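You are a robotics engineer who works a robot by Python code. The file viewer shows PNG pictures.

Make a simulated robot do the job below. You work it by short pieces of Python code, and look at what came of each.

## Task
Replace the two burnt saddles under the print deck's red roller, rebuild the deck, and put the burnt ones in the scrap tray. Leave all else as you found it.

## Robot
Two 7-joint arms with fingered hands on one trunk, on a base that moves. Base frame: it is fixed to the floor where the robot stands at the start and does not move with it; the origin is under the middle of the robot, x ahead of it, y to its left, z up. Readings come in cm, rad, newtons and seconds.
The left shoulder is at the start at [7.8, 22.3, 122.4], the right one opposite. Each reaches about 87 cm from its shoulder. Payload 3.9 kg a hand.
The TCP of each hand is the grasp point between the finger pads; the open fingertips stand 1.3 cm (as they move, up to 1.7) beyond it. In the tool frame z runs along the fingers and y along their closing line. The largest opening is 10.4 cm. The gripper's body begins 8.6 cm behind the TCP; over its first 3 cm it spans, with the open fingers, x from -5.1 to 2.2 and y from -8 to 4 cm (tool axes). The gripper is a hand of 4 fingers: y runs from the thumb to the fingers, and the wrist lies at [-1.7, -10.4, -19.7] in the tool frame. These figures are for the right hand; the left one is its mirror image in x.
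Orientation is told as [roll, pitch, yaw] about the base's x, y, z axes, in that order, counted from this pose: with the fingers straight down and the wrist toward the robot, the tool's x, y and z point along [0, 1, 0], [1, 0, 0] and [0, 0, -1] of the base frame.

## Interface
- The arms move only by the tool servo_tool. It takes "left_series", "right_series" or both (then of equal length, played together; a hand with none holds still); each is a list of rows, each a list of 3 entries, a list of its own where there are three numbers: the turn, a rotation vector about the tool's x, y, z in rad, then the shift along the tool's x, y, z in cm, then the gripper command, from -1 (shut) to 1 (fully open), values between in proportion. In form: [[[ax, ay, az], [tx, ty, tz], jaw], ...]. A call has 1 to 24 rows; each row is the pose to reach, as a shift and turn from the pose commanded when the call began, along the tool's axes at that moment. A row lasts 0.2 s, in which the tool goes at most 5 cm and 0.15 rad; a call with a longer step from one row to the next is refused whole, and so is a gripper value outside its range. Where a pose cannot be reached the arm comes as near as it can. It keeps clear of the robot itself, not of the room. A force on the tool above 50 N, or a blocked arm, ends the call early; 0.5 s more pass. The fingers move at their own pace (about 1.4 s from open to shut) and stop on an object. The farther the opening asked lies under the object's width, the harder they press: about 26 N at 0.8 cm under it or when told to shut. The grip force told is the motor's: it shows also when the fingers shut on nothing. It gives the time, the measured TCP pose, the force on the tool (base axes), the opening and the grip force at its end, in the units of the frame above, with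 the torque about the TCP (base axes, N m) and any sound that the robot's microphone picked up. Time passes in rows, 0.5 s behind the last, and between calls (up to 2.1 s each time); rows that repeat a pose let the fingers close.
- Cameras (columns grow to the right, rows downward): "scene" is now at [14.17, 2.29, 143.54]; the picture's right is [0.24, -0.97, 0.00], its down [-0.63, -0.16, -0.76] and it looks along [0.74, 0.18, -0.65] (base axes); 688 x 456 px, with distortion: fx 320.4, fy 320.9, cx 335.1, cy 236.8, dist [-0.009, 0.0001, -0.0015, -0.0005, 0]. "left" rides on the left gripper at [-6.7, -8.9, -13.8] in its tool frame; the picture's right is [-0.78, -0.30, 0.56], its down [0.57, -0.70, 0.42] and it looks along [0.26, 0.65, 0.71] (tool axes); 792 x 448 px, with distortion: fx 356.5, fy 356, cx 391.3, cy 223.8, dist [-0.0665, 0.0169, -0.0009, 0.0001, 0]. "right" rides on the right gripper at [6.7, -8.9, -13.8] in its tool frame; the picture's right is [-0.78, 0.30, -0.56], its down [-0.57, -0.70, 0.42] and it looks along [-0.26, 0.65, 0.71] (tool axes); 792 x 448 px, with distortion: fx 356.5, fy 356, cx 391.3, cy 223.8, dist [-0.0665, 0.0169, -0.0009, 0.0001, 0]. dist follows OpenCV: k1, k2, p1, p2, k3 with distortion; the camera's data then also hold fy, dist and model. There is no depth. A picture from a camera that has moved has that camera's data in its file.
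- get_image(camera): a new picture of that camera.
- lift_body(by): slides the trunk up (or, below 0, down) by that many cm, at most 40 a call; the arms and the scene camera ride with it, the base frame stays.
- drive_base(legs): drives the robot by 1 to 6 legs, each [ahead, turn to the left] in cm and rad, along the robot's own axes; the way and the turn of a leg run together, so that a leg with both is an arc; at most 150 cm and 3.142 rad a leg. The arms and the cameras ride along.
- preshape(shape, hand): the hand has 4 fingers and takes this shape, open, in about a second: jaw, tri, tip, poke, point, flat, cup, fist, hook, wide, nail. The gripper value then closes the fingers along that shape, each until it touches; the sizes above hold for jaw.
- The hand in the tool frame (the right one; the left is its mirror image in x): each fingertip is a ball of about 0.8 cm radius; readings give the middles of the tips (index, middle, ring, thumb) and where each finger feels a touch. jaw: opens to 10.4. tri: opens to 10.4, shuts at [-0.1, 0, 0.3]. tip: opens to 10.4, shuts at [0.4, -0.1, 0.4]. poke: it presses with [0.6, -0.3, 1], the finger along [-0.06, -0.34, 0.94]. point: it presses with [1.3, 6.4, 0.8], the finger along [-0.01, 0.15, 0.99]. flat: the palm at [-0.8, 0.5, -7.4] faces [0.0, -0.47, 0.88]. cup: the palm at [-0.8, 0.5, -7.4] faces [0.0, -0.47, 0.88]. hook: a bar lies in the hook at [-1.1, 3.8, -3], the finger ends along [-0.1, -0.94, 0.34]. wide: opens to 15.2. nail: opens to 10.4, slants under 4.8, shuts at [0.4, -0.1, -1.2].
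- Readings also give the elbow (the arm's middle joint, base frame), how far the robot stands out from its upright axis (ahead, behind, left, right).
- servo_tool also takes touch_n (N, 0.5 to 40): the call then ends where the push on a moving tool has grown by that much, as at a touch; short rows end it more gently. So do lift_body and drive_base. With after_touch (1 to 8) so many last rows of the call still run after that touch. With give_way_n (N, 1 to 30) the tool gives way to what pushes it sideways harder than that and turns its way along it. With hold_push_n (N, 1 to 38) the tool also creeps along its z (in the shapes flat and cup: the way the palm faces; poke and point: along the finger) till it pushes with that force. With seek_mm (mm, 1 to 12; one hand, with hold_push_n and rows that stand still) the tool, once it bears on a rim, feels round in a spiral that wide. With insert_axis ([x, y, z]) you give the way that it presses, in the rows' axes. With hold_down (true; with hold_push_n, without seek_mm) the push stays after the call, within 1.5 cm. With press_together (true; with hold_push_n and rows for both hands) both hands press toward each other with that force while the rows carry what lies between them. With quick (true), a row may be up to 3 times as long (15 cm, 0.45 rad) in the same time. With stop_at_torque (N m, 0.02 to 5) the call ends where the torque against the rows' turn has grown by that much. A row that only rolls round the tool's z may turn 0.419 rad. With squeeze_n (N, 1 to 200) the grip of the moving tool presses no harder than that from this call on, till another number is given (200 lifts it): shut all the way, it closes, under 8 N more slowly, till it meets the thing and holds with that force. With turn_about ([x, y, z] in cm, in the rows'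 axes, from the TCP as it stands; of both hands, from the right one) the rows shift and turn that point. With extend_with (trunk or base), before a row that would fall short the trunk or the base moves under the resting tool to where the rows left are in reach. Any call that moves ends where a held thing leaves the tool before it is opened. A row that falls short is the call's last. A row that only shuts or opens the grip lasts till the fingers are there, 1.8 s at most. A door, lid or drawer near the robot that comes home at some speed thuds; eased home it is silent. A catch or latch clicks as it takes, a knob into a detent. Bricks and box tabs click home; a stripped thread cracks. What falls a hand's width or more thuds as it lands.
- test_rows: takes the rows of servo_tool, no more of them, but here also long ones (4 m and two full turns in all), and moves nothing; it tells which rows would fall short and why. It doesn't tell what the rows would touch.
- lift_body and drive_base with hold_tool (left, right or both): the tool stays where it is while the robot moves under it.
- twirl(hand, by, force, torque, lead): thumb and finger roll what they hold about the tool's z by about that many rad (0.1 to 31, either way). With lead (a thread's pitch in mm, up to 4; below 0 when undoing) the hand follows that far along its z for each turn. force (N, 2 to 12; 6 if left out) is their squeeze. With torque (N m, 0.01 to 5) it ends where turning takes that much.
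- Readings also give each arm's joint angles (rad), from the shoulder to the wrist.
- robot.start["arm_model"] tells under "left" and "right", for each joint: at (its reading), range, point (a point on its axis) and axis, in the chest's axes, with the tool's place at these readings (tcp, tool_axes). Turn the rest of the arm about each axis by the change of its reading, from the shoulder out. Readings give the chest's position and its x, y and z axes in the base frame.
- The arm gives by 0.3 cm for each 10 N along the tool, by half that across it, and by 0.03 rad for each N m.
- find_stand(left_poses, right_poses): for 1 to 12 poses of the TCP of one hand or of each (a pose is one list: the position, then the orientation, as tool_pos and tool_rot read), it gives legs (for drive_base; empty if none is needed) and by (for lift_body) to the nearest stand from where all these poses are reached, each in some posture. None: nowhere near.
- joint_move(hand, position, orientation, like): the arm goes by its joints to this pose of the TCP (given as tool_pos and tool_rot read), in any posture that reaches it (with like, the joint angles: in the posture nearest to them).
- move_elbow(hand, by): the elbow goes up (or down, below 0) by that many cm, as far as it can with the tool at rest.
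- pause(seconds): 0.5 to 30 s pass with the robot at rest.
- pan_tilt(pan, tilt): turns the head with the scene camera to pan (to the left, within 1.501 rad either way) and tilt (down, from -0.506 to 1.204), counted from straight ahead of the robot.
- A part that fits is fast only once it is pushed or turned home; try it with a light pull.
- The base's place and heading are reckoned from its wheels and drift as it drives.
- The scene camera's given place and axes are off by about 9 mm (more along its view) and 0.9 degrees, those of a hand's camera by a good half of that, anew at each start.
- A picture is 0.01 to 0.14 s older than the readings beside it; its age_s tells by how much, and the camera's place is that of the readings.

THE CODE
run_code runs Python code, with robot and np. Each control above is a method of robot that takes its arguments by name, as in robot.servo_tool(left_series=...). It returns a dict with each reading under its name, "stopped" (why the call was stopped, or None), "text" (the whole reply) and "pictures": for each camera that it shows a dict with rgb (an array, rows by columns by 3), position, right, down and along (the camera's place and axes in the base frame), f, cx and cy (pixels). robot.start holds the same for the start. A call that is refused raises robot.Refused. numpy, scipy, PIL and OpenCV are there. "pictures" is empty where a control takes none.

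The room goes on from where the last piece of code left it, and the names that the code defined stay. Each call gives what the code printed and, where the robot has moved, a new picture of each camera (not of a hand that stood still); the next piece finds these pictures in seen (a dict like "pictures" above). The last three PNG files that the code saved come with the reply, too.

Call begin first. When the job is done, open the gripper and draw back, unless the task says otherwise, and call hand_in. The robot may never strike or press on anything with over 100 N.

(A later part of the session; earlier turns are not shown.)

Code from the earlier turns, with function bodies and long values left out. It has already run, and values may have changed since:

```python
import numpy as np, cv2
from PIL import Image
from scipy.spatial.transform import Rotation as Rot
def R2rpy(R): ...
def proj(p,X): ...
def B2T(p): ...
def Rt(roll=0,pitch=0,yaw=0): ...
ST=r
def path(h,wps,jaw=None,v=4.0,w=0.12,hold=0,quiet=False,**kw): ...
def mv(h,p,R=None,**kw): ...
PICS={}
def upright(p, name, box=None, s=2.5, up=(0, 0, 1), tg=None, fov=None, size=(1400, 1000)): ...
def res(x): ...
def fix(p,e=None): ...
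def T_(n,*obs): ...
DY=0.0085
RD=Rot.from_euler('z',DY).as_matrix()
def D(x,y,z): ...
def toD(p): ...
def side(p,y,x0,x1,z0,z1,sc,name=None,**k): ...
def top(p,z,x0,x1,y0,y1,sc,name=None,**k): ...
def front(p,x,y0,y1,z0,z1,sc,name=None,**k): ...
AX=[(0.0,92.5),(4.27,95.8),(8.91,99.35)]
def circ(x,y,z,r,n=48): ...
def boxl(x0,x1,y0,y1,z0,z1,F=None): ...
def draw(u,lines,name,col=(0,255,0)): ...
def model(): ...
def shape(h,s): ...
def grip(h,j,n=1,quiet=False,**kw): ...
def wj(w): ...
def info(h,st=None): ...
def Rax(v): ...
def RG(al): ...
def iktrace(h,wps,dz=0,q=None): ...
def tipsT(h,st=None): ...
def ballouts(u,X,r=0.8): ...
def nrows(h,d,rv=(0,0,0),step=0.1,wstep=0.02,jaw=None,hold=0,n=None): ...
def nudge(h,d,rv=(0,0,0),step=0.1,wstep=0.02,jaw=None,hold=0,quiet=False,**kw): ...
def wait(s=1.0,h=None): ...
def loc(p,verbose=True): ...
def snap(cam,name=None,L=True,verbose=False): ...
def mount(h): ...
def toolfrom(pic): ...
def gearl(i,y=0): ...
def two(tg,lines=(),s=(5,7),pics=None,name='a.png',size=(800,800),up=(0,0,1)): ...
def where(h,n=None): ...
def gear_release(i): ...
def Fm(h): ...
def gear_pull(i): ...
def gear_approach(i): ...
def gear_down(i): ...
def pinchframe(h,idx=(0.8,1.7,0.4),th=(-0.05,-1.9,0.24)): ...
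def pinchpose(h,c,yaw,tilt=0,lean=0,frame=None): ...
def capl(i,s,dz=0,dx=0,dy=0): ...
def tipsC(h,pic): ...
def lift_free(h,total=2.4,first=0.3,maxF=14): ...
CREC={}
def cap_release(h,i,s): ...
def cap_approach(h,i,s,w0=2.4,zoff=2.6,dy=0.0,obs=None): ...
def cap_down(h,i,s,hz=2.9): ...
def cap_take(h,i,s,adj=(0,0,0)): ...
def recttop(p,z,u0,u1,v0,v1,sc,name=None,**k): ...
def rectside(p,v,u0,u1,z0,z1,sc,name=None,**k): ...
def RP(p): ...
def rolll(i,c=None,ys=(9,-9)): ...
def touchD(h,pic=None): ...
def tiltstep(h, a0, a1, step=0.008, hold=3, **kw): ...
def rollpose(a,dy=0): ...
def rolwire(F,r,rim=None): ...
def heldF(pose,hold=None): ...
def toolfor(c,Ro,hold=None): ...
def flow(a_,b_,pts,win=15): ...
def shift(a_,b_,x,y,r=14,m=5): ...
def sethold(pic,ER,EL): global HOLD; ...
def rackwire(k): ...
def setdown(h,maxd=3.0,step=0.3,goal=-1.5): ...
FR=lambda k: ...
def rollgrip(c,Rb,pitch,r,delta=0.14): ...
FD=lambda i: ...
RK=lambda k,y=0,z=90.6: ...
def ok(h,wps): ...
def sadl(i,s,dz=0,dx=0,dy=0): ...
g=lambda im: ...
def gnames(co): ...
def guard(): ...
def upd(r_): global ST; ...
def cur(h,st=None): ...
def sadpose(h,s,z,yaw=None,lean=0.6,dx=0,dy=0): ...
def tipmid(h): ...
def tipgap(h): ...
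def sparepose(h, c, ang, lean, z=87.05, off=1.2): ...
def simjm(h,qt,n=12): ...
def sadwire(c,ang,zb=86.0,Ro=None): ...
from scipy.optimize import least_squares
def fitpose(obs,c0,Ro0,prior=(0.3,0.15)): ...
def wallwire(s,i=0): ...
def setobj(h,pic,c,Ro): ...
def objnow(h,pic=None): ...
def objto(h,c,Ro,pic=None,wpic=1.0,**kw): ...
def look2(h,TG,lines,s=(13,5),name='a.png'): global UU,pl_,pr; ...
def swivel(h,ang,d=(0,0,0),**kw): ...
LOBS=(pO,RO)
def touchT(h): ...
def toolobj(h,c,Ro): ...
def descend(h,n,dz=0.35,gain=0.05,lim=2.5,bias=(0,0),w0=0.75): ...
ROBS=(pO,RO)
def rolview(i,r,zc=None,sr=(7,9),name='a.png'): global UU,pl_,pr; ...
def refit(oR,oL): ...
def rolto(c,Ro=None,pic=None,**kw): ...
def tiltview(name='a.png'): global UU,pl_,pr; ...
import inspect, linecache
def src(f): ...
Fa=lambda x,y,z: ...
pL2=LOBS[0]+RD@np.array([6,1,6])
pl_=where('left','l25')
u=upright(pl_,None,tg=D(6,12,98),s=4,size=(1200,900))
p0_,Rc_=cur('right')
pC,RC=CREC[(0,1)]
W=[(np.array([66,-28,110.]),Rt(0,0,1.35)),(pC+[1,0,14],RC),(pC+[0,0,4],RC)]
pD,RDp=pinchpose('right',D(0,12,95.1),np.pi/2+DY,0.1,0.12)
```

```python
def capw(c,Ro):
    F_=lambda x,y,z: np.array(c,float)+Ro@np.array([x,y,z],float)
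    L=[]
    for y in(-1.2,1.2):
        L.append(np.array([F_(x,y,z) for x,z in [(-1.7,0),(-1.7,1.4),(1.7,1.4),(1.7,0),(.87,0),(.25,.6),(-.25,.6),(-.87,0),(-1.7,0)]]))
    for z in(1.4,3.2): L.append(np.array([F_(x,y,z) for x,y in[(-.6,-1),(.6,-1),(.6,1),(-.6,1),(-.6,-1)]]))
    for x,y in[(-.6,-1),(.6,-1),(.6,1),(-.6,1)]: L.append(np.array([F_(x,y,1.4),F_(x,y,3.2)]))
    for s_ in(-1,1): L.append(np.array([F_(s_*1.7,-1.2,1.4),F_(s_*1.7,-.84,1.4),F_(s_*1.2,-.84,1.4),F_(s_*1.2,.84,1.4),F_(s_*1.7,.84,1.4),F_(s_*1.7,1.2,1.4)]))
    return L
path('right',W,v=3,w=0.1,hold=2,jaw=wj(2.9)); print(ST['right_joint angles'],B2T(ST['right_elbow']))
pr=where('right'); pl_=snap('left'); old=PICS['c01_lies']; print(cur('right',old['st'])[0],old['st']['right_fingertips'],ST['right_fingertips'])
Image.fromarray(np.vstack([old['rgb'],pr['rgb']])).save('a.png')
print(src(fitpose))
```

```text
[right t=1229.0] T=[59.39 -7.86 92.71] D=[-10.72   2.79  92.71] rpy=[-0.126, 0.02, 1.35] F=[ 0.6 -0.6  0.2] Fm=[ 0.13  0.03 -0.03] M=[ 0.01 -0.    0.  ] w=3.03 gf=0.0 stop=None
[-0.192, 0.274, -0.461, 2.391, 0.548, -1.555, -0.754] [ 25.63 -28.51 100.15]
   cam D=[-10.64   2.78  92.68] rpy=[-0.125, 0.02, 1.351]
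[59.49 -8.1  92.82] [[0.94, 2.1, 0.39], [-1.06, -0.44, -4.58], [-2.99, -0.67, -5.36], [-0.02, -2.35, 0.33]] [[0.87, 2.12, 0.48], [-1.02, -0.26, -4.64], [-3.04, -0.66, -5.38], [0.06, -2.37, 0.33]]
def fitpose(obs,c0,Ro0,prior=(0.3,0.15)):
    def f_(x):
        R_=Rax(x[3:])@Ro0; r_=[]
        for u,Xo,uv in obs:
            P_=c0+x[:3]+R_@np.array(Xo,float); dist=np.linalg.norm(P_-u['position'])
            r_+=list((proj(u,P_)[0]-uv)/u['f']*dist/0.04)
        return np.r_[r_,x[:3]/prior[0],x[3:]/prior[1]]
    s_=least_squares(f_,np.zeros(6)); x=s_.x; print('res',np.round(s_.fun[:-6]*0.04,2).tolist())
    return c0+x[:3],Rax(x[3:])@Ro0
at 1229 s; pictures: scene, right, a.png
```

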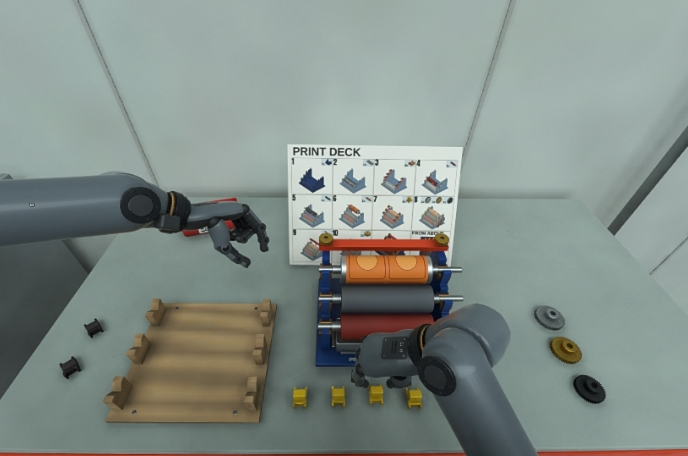

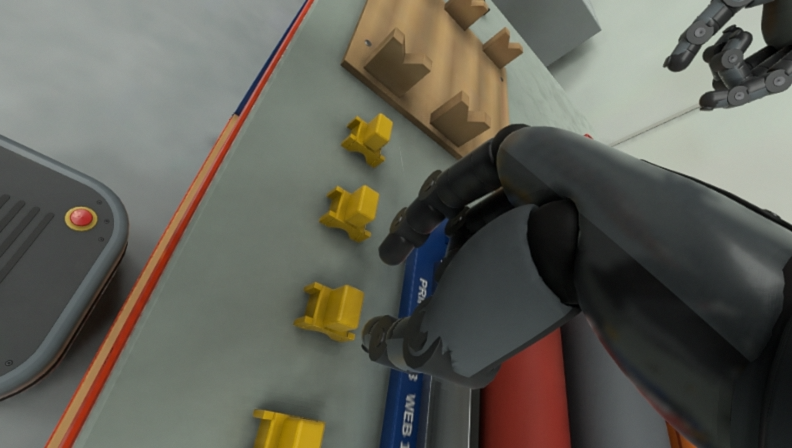

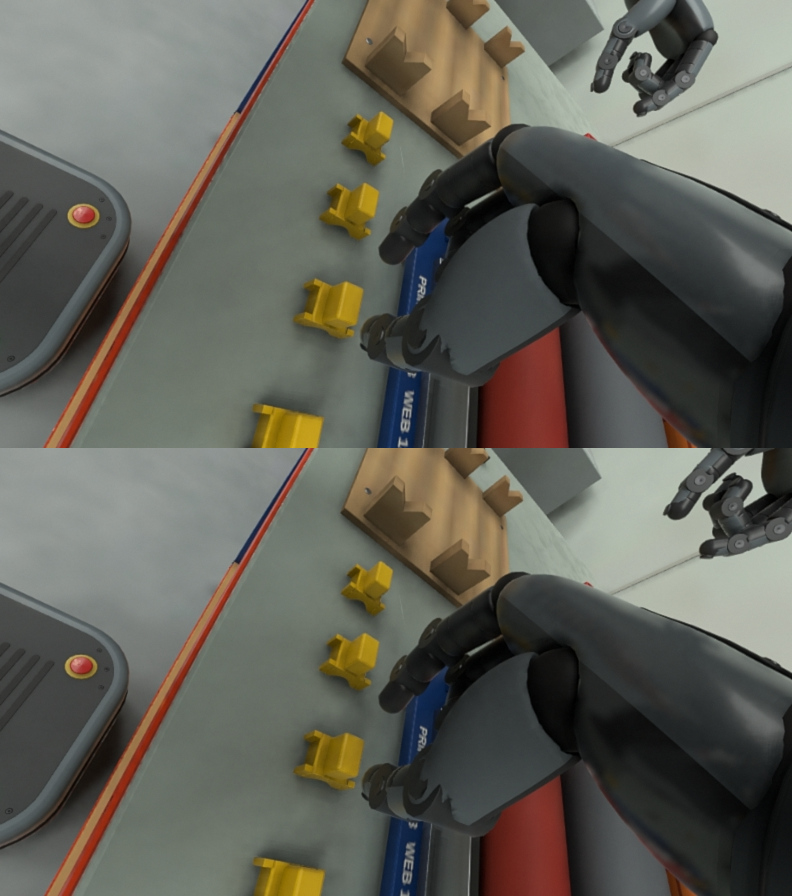

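```python
from scipy.optimize import minimize
CAPB=[(-1.2,1.2,-1.2,1.2,0.6,1.4),(-.6,.6,-1,1,1.4,3.2)]+[(sx*1.7,sx*1.2,sy*.84,sy*1.2,0,1.4) for sx in(-1,1) for sy in(-1,1)]
def cappolys():
    P=[np.array([(x,y,z) for x in b[:2] for y in b[2:4] for z in b[4:]]) for b in CAPB]
    for sx in(-1,1): P.append(np.array([(sx*x,y,z) for x,z in[(1.2,0),(.87,0),(.25,.6),(1.2,.6)] for y in(-1.2,1.2)]))
    return P
CAPP=cappolys()
def sil(u,polys,c,Ro):
    m=np.zeros(u['rgb'].shape[:2],'u1')
    for P in polys:
        q=proj(u,np.array(c)+P@Ro.T); cv2.fillConvexPoly(m,cv2.convexHull(np.int32(q*16)),255,cv2.LINE_AA,4)
    return m
def ymask(u):
    hsv=cv2.cvtColor(u['rgb'],cv2.COLOR_RGB2HSV).astype(float)
    return ((hsv[...,0]>19)&(hsv[...,0]<32)&(hsv[...,1]>130)&(hsv[...,2]>35))
def fitcap_bench(pic,c0,name='a.png'):
    u=upright(pic,None,tg=np.r_[c0[:2],87.5],s=5,size=(500,500)); M_=cv2.GaussianBlur(ymask(u).astype('f4'),(0,0),2)
    def cost(x):
        m=cv2.GaussianBlur(sil(u,CAPP,(x[0],x[1],86.0),Rax([0,0,x[2]])).astype('f4')/255,(0,0),2); return float(((m-M_)**2).sum())
    x0=np.r_[c0[:2],0.0]; r_=minimize(cost,x0,method='Nelder-Mead',options=dict(initial_simplex=x0+np.array([[0,0,0],[.3,0,0],[0,.3,0],[0,0,.1]]),xatol=0.003,fatol=1))
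    x=r_.x; c=np.array([x[0],x[1],86.0]); Ro=Rax([0,0,x[2]]); print('cap',x.round(3).tolist(),round(r_.fun))
    a_=draw(u,capw(c,Ro),name); d_=np.dstack([M_*255,sil(u,CAPP,c,Ro),M_*0]).astype('u1')
    Image.fromarray(np.hstack([a_,u['rgb'],d_])).save(name); return c,Ro
cc,Rcc=fitcap_bench(pr,np.array([59.5,-8.2]))
mid,Pf=pinchframe('right'); print('old pinch mid',pC+RC@mid)
```

```text
cap [59.268, -8.171, 0.013] 1539
old pinch mid [58.97 -8.25 88.29]
at 1229 s; pictures: a.png
```

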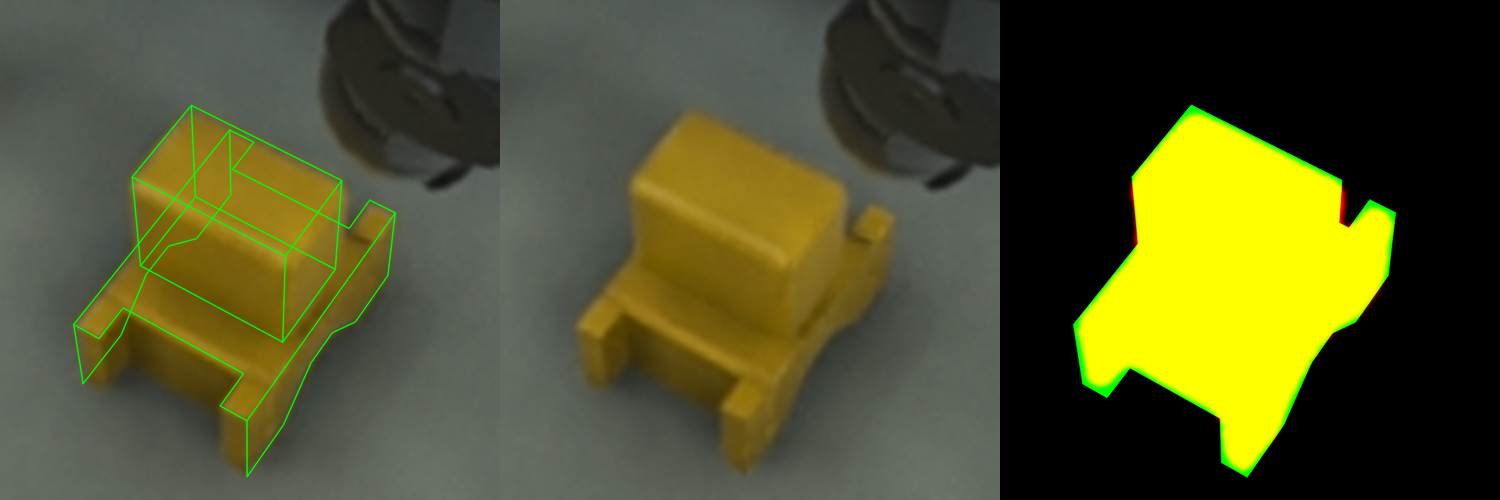

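```python
def cap_pick(h,s,pic,c,Ro,zoff=2.5):
    yaw=float(np.arctan2(Ro[1,0],Ro[0,0]))
    p,R=pinchpose(h,c+[0,0,zoff],s*np.pi/2+yaw,0.1,0.12)
    pc,Rc=toolfrom(pic); e=RD.T@(p-pc); rv=RD.T@Rot.from_matrix(R@Rc.T).as_rotvec(); print('e',e,rv)
    nudge(h,e+[0,0,1.6],rv=rv,step=0.4,jaw=wj(2.7),touch_n=3,quiet=True); assert not ST['stopped']
    nudge(h,(0,0,-1.6),step=0.15,touch_n=3,hold=2,quiet=True); assert not ST['stopped']
    pic=snap(h); X=tipsC(h,pic); m=(X[0]+X[3])/2; e=c+[0,0,zoff]-m; print('tips',X[0],X[3],'err',e,ST.get(h+'_touch'))
    if np.abs(e[[0,1]]).max()>0.1: nudge(h,RD.T@(e*[0.8,0.8,0.5]),step=0.06,hold=2,quiet=True)
    grip(h,-1,n=6,squeeze_n=7,quiet=True); grip(h,-1,n=4,squeeze_n=16); print('gap',tipgap(h),ST.get(h+'_touch'))
    pic=snap(h); setobj(h,pic,c,Ro)
    nudge(h,(0,0,3),step=0.3,hold=3); print('gap',tipgap(h))
    pic2=snap(h); c2,R2=objnow(h,pic2)
    I_=[draw(upright(pic,None,tg=c+[0,0,1.6],s=6,size=(700,700)),capw(c,Ro),'a.png'),draw(upright(pic2,None,tg=c2+[0,0,1.6],s=6,size=(700,700)),capw(c2,R2),'a.png')]
    Image.fromarray(np.hstack(I_)).save('a.png'); return pic2
pr=cap_pick('right',1,pr,cc,Rcc)
```

```text
e [ 0.15 -0.26 -3.82] [-0.01 -0.    0.01]
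tips [59.25 -6.35 88.2 ] [ 59.25 -10.64  88.66] err [0.02 0.33 0.07] None
[right t=1237.8] T=[59.47 -8.06 88.76] D=[-10.64   2.59  88.76] rpy=[-0.128, 0.03, 1.36] F=[-0.1 -0.1 -0.6] Fm=[-0.05  0.12 -0.04] M=[-0.02 -0.03 -0.02] w=1.88 gf=16.0 stop=None
   tips [[0.81, 1.33, 0.41], [-1.06, -0.2, -5.74], [-3.03, -0.53, -6.37], [-0.21, -1.63, 0.19]]
gap 3.1385346899468867 [[0.68, 0.99, 0.41], None, None, [0.04, -1.12, 0.2]]
[right t=1240.5] T=[59.42 -8.02 91.79] D=[-10.69   2.63  91.79] rpy=[-0.128, 0.03, 1.36] F=[-0.3 -0.   0. ] Fm=[ 0.09 -0.26 -0.48] M=[-0.01 -0.02  0.  ] w=1.88 gf=16.2 stop=None
gap 3.1158626413884165
at 1241 s; pictures: scene, right, a.png
```

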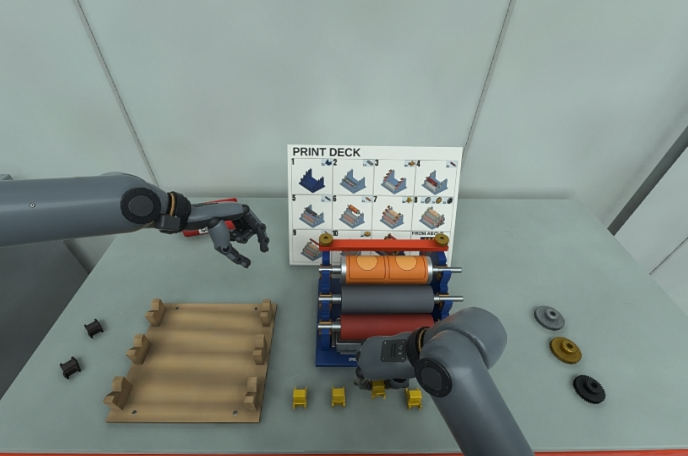

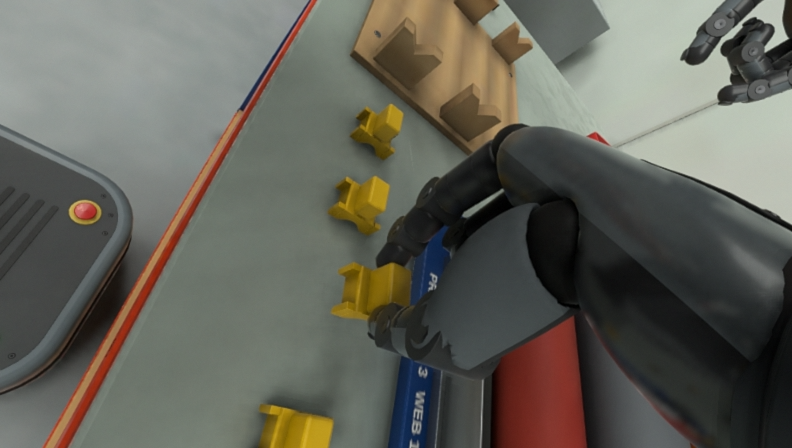

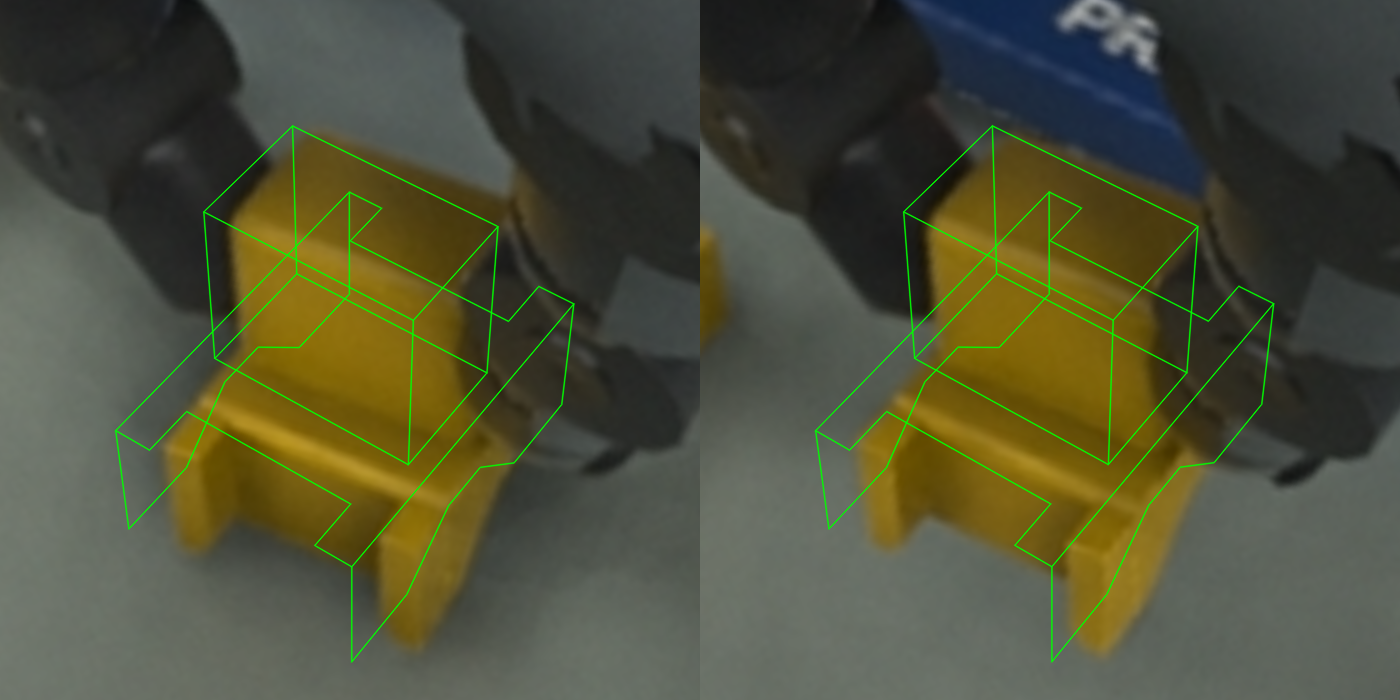

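```python
def fingermask(u,h,own):
    p,R=toolfrom(own); T=np.array(own['st'][h+'_fingertips']); m=np.zeros(u['rgb'].shape[:2],'u1')
    for t,dy in((T[0],1),(T[3],-1)):
        for a_ in np.linspace(0,5,11):
            P_=p+R@(t+np.array([0,dy*(0.05+0.45*a_),-a_])); q=proj(u,P_)[0]; r_=(0.95+0.1*a_)/np.linalg.norm(P_-u['position'])*u['f']
            cv2.circle(m,(int(q[0]),int(q[1])),int(r_),1,-1)
    return m>0
def fitcap_hand(h,own,oth,name='a.png',s=(5,5),extra=(),free=0.12):
    c0,Ro0=objnow(h,own); mid_=c0+Ro0@[0,0,2.5]
    V=[]
    for pic in (own,oth):
        tg=c0+[0,0,1.5]; sc=np.linalg.norm(tg-pic['position'])*70/356
        u=upright(pic,None,tg=tg,s=sc,size=(400,400)); Y=ymask(u)
        near=cv2.dilate(sil(u,CAPP,c0,Ro0),np.ones((91,91),'u1'))>0
        n_,lab=cv2.connectedComponents((Y&near).astype('u1')); 
        if n_>1:
            ar=np.bincount(lab.ravel()); ar[0]=0; Y=np.isin(lab,np.where(ar>0.08*ar.max())[0])
        Y=cv2.dilate(Y.astype('u1'),cv2.getStructuringElement(cv2.MORPH_ELLIPSE,(5,5)))>0
        Wt=np.where(fingermask(u,h,own)&~Y,0.0,1.0).astype('f4')
        V.append((u,cv2.GaussianBlur(Y.astype('f4'),(0,0),2.5),Wt))
    def pose(x):
        R_=Rax(x[3:6])@Ro0; return mid_+x[:3]-R_@[0,0,2.5],R_
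    def res(x):
        c,R_=pose(x); r_=[]
        for k,(u,M_,Wt) in enumerate(V):
            cc_=c if k==0 else c+x[6:8]@np.array([u['right'],u['down']])
            m=cv2.GaussianBlur(sil(u,CAPP,cc_,R_).astype('f4')/255,(0,0),2.5); r_.append(((m-M_)*Wt)[::3,::3].ravel())
        return np.r_[np.concatenate(r_),x[:3]/0.3,x[3:6]/0.15,x[6:8]/free*2]
    def jac(x):
        return np.array([(res(x+d)-res(x-d))/(2*d.sum()) for d in np.diag([.03]*3+[.02]*3+[.03]*2)]).T
    s_=least_squares(res,np.zeros(8),jac=jac,max_nfev=25); x=s_.x; c,Ro=pose(x); setobj(h,own,c,Ro)
    print('fit',x.round(3).tolist(),round(s_.cost,1),'| cap',toD(c),Rot.from_matrix(RD.T@Ro).as_rotvec().round(3).tolist(),own.get('loc'),oth.get('loc'))
    co=c+x[6:8]@np.array([V[1][0]['right'],V[1][0]['down']])
    I_=[draw(upright(pic,None,tg=c+[0,0,0.5],s=np.linalg.norm(c-pic['position'])*85/356,size=(800,800)),capw(c_,Ro)+list(extra),name) for pic,c_ in((oth,co),(own,c))]
    Image.fromarray(np.hstack(I_)).save(name)
    Image.fromarray(np.hstack([np.dstack([M_*255,sil(u,CAPP,c_,Ro),(1-Wt)*160]).astype('u1') for (u,M_,Wt),c_ in zip(V,(c,co))])).save('m.png')
    return c,Ro,co
pO=LOBS[0]+RD@np.array([0,1.5,2]); assert ok('left',[(pO,LOBS[1])]); mv('left',pO,LOBS[1],v=2.5,hold=1)
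p0_,Rc_=cur('right'); pH,RH=toolobj('right',D(0,12.05,95.6),RD)
W=[(np.r_[p0_[:2],97],None),(np.r_[62,0,pH[2]+2],RH),(pH+[0,0,1.5],RH),(pH,RH)]
assert ok('right',W); path('right',W,v=2.2,hold=2,touch_n=5); print(tipgap('right'))
pr=snap('right'); pl_=snap('left')
c_,Ro_,co_=fitcap_hand('right',pr,pl_,extra=wallwire(1,0))
```

```text
[left t=1241.7] T=[ 70.8   15.03 102.41] D=[  0.89  25.58 102.41] rpy=[-0.432, -0.114, -0.569] F=[ 0.1  0.8 -0.7] M=[-0.02  0.01 -0.04] w=2.44 gf=0.0 stop=None
[right t=1251.9] T=[70.57  1.62 98.45] D=[ 0.54 12.18 98.45] rpy=[-0.133, 0.03, 1.355] F=[-0.5 -0.2  0.3] Fm=[ 0.06  0.58 -0.23] M=[-0.04  0.02  0.01] w=1.87 gf=15.7 stop=None
3.295223816374239
fit [0.01, -0.197, 0.121, -0.038, -0.051, 0.054, 0.049, 0.283] 151.2 | cap [ 0.32 11.85 95.65] [-0.04, -0.054, 0.056] None True
at 1252 s; pictures: scene, right, left, a.png, m.png
```

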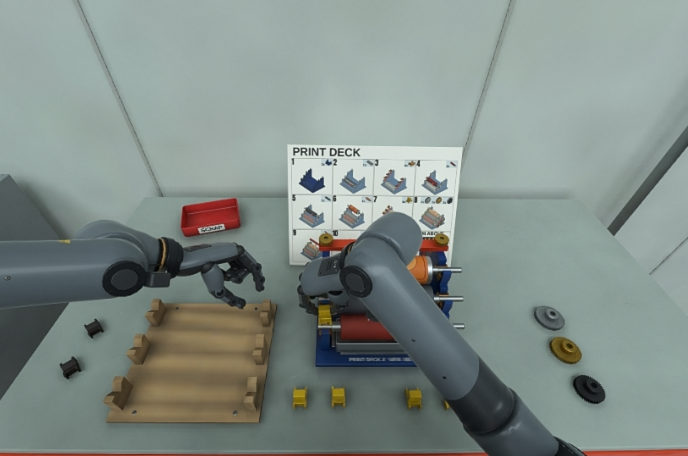

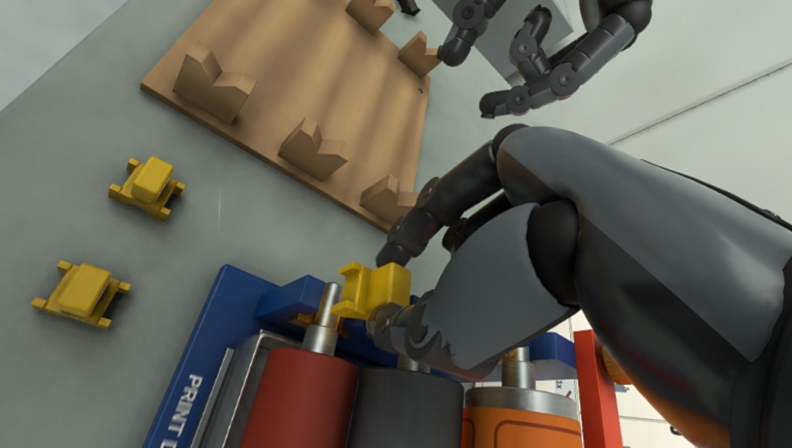

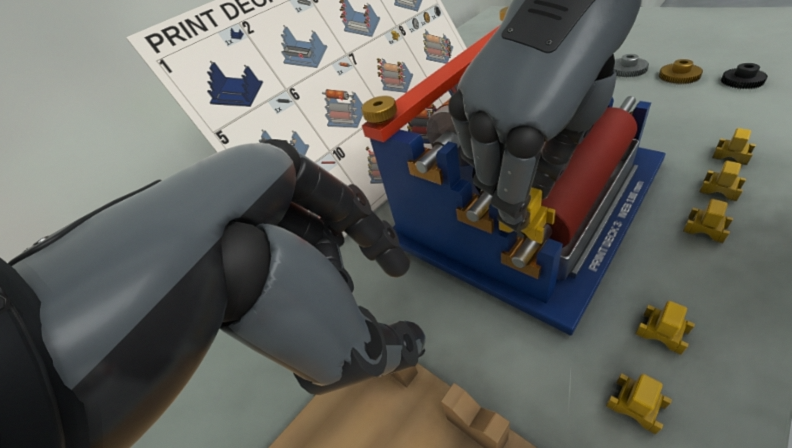

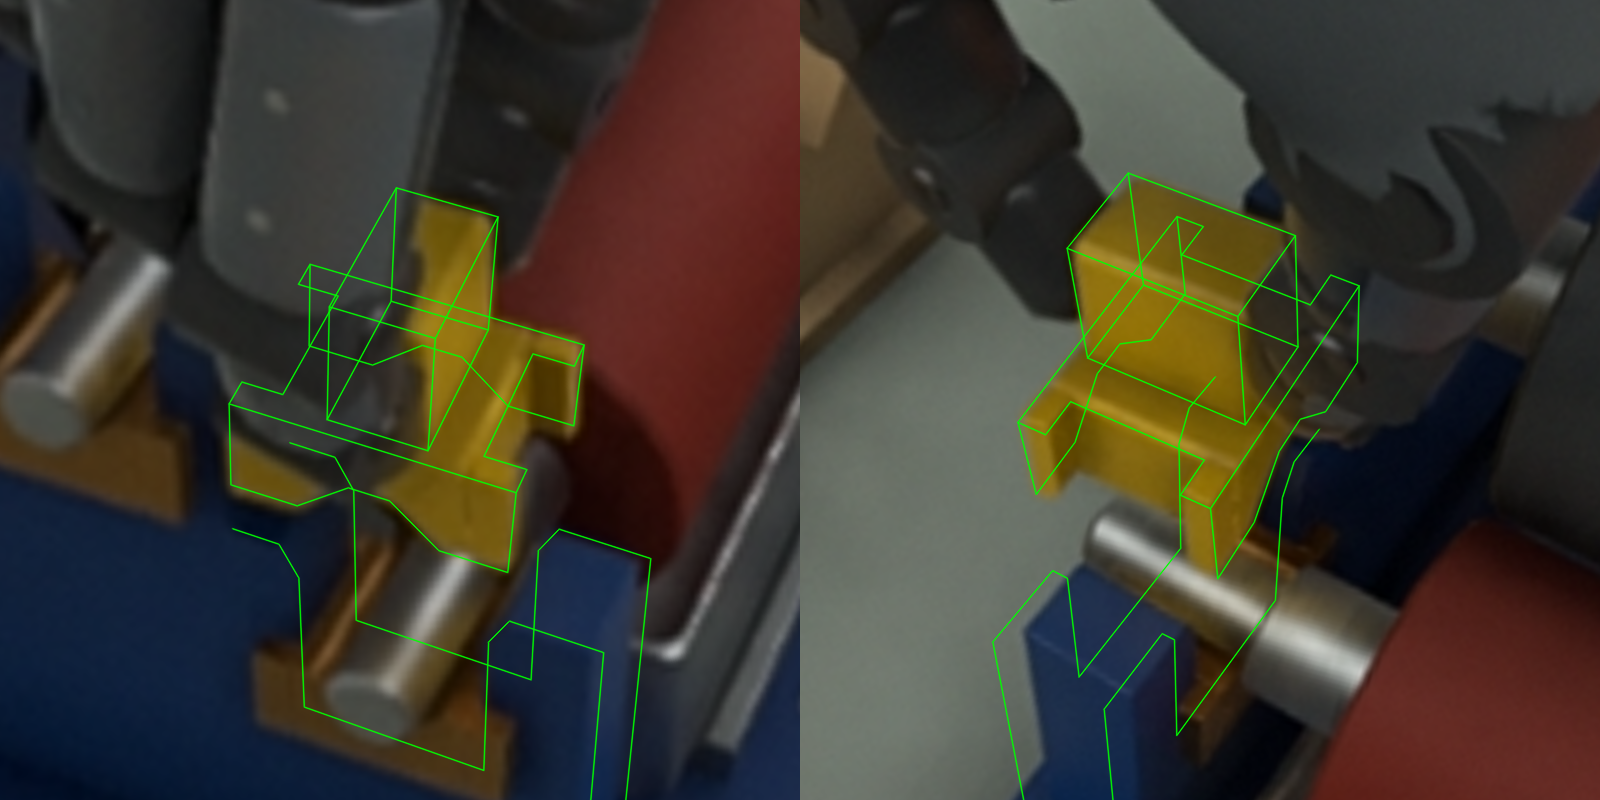

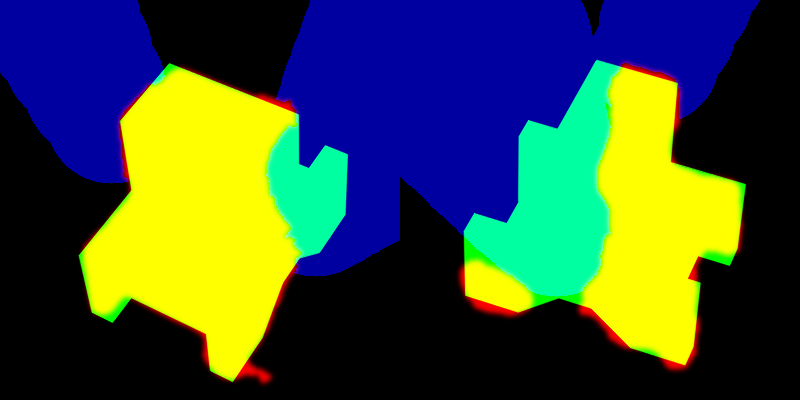

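```python
def slotw(i,s):
    x,z=AX[i]; return wallwire(s,i)+[circ(x,13.35 if s>0 else -15.75,z,.6),circ(x,10.7*s,z,.9),np.array([D(x+a_,13.2*s,z+b_) for a_,b_ in[(-1.7,0),(-1.7,-1.4),(1.7,-1.4),(1.7,0)]])]
def wallm(own,oth,c,co,o_oth,o_own,i,s):
    # o_*: pixel offsets (real - wire) of the wall in the 85 px/cm views
    A_=[];b_=[]; W_=D(AX[i][0],12*s,AX[i][1]+1.6)
    for pic,o_,dc in((oth,o_oth,co-c),(own,o_own,np.zeros(3))):
        u=upright(pic,None,tg=c+[0,0,0.5],s=1,size=(20,20)); k_=np.linalg.norm(W_-pic['position'])/np.linalg.norm(c-pic['position'])/85
        for ax,v_ in((u['right'],o_[0]),(u['down'],o_[1])): A_.append(ax); b_.append(v_*k_-dc@ax)
    A_=np.array(A_); m=np.linalg.lstsq(np.vstack([A_,np.eye(3)*0.15]),np.r_[b_,0,0,0],rcond=None)[0]
    print('m',RD.T@m,'res',(A_@m-b_).round(2)); return m
def capfit(h,i,s):
    global pr,pl_,c_,Ro_,co_,own_,oth_
    pr=snap('right'); pl_=snap('left'); own_,oth_=(pr,pl_) if h=='right' else (pl_,pr)
    c_,Ro_,co_=fitcap_hand(h,own_,oth_,extra=slotw(i,s))
m_=wallm(pr,pl_,c_,co_,(-12,4),(27,-15),0,1)
objto('right',D(0,12,94.7)+m_,RD,pr,step=0.12,wstep=0.012,hold=3,touch_n=3)
capfit('right',0,1)
```

```text
m [ 0.31 -0.18  0.07] res [-0.01 -0.02 -0.02  0.02]
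[right t=1254.3] T=[70.55  1.39 97.57] D=[ 0.52 11.94 97.57] rpy=[-0.071, 0.009, 1.303] F=[-0.  -0.7  0.2] Fm=[-0.11  0.01 -0.51] M=[-0.01  0.01 -0.01] w=1.86 gf=15.9 stop=None
fit [-0.075, 0.027, 0.015, -0.061, 0.004, -0.136, 0.019, 0.25] 309.2 | cap [ 0.15 11.58 94.83] [-0.065, 0.005, -0.133] None True
at 1254 s; pictures: scene, right, a.png, m.png
```

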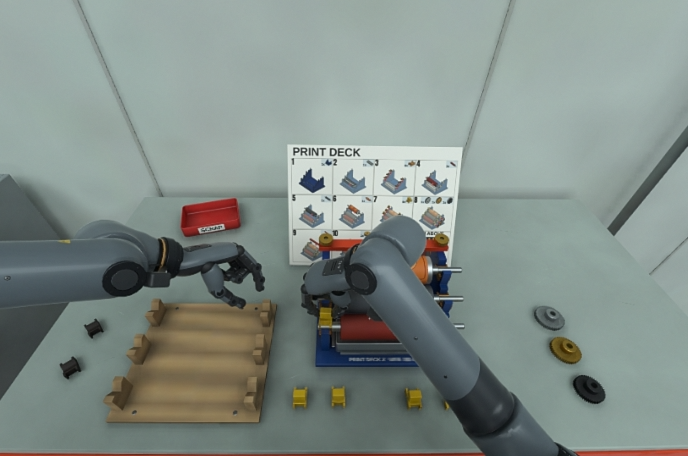

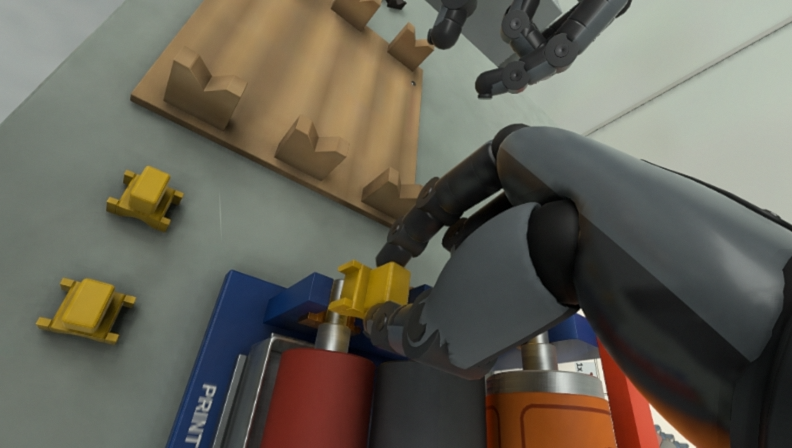

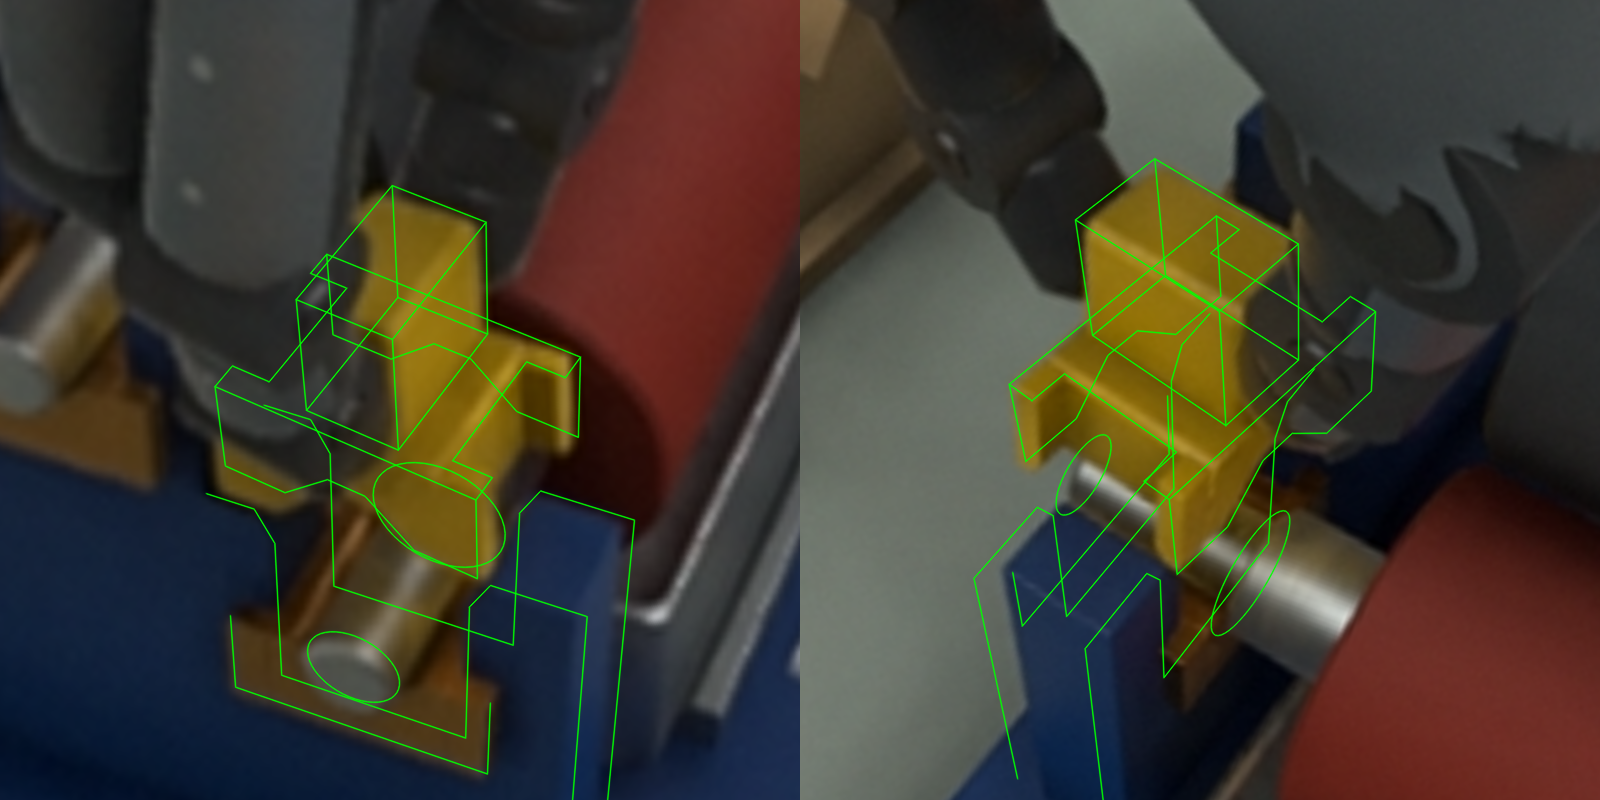

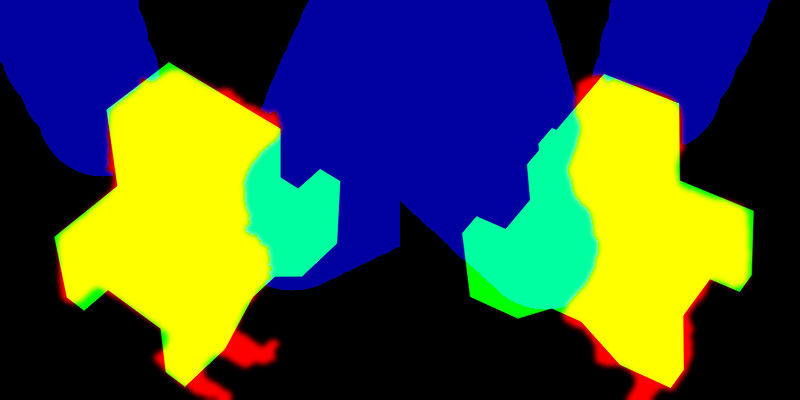

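```python
x_=np.array([-0.075, 0.027, 0.015, -0.061, 0.004, -0.136]); Rb=Rax(x_[3:]).T@Ro_; cb=c_+Ro_@[0,0,2.5]-x_[:3]-Rb@[0,0,2.5]; setobj('right',pr,cb,Rb)
def capview(h,i,s,dco=(0,0),new=True,name='a.png'):
    global pr,pl_,c_,Ro_,co_,own_,oth_
    if new: pr=snap('right'); pl_=snap('left')
    own_,oth_=(pr,pl_) if h=='right' else (pl_,pr)
    c_,Ro_=objnow(h,own_); u=upright(oth_,None,tg=c_+[0,0,1.5],s=1,size=(20,20)); co_=c_+np.array(dco)@np.array([u['right'],u['down']])
    print('cap',toD(c_),Rot.from_matrix(RD.T@Ro_).as_rotvec().round(3).tolist(),own_.get('loc'),oth_.get('loc'),'gap',round(tipgap(h),2))
    U_=[(upright(pic,None,tg=c_+[0,0,0.5],s=np.linalg.norm(c_-pic['position'])*85/356,size=(800,800)),cc_) for pic,cc_ in((oth_,co_),(own_,c_))]
    Image.fromarray(np.hstack([draw(u,capw(cc_,Ro_)+slotw(i,s),name) for u,cc_ in U_])).save(name)
    Image.fromarray(np.hstack([u['rgb'] for u,_ in U_])).save('b.png')
capview('right',0,1,(0.049,0.283),new=False)
```

```text
cap [ 0.24 11.71 94.81] [-0.004, 0.0, 0.003] None True gap 3.25
at 1254 s; pictures: a.png, b.png
```

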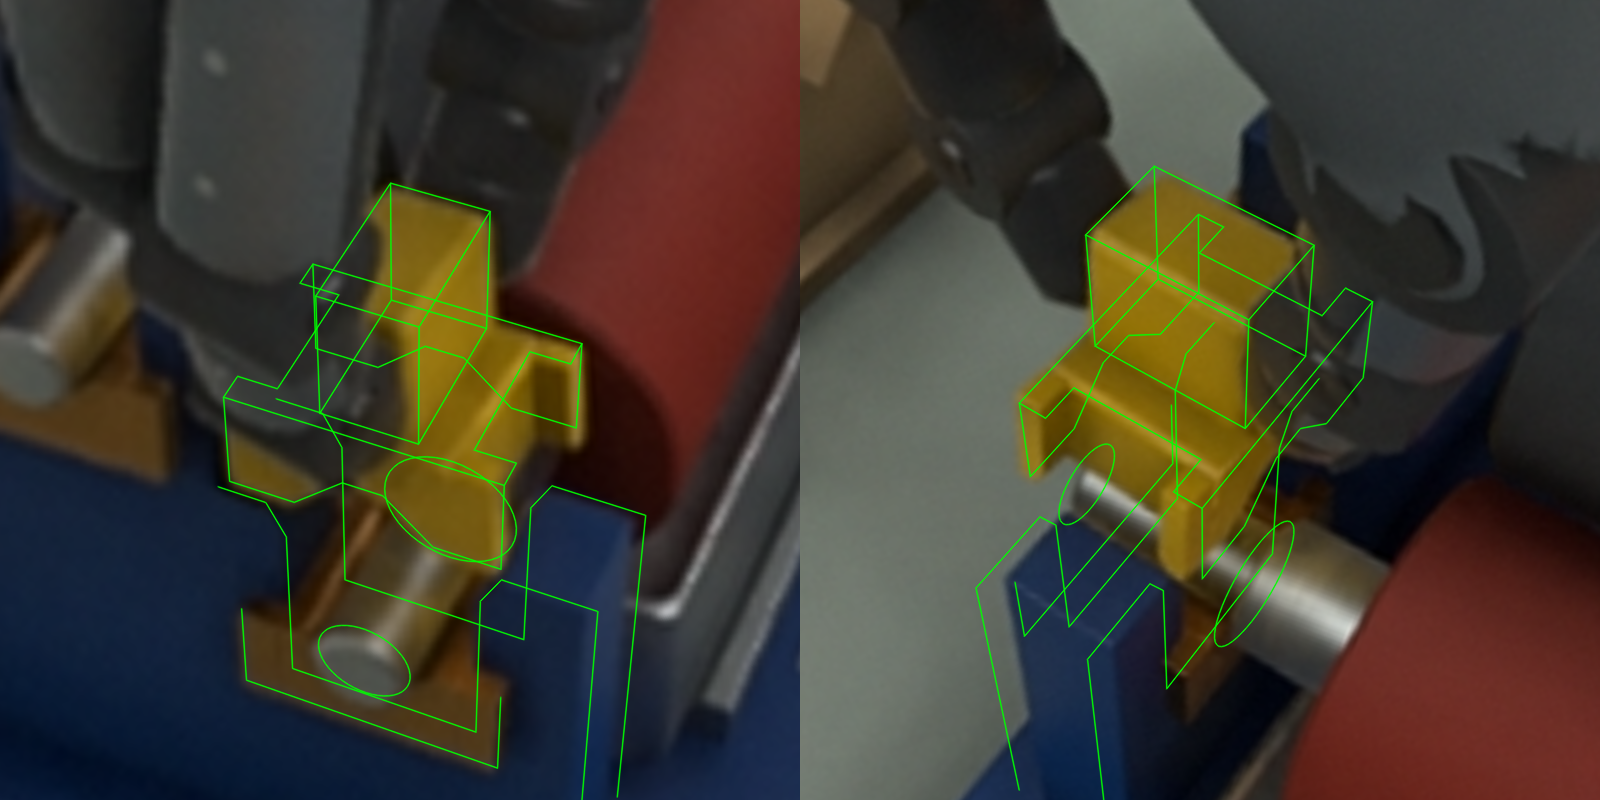

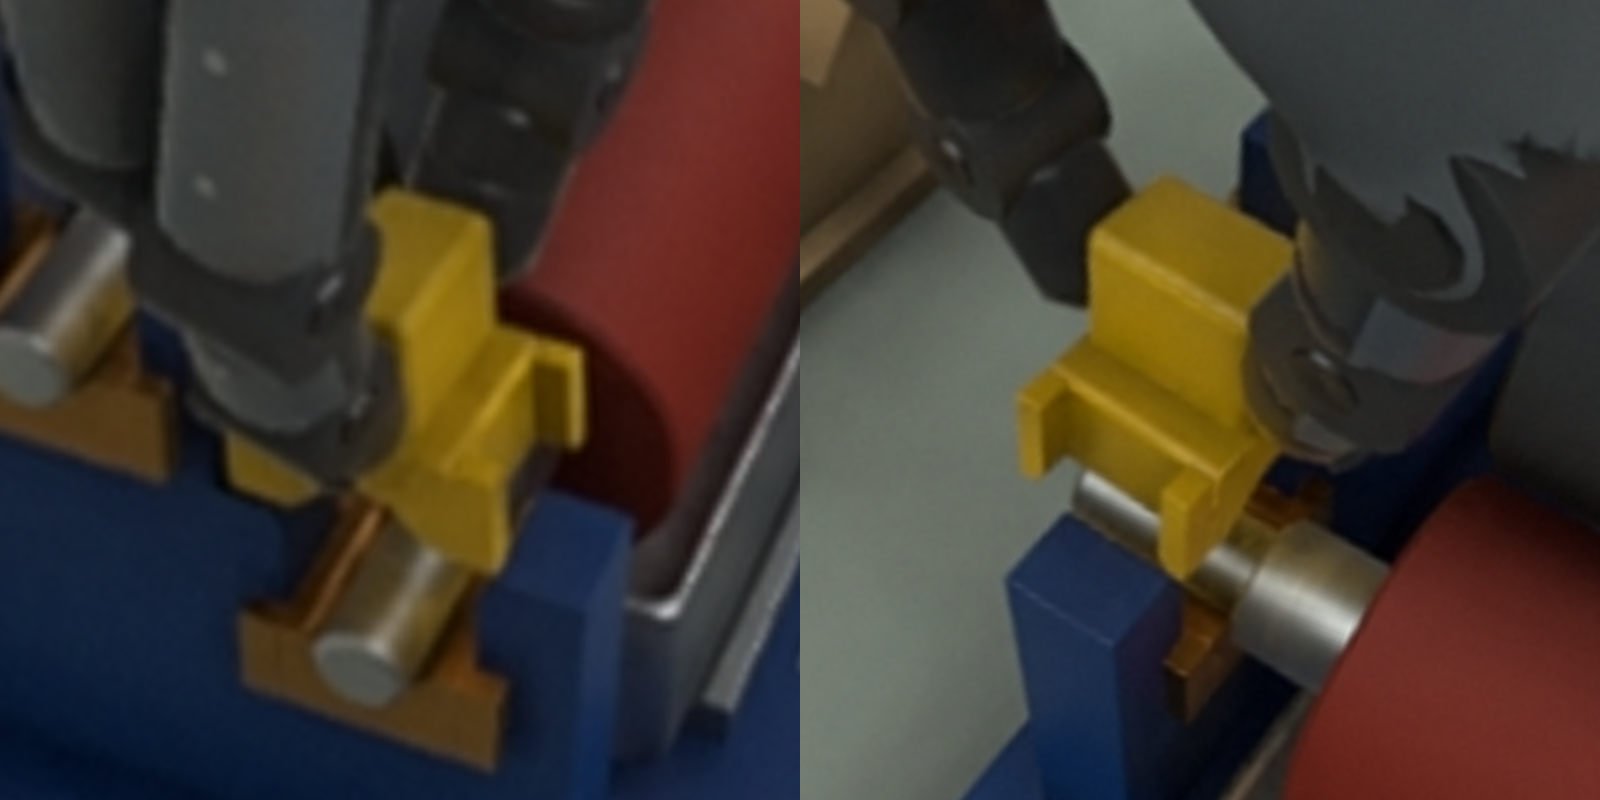

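```python
r=descend('right',6,dz=0.35,w0=0.3)
capview('right',0,1,(0.049,0.283))
```

```text
obj [ 0.23 11.79 94.57] F [-0.15 -0.03 -0.17] gap 3.37 
obj [ 0.11 11.87 94.29] F [ 0.31 -0.19  0.39] gap 3.37 
obj [ 0.11 11.8  93.71] F [-0.25  1.05  0.72] gap 3.37 
obj [ 0.17 11.87 93.48] F [-0.71  0.22 -0.1 ] gap 3.37 
obj [ 0.19 11.74 93.17] F [-0.45  0.16  0.01] gap 3.37 
obj [-0.04 11.77 92.84] F [-1.44  0.23  0.76] gap 3.37 
cap [ 0.21 11.73 92.85] [-0.004, -0.0, 0.004] None True gap 3.37
at 1266 s; pictures: scene, right, a.png, b.png
```

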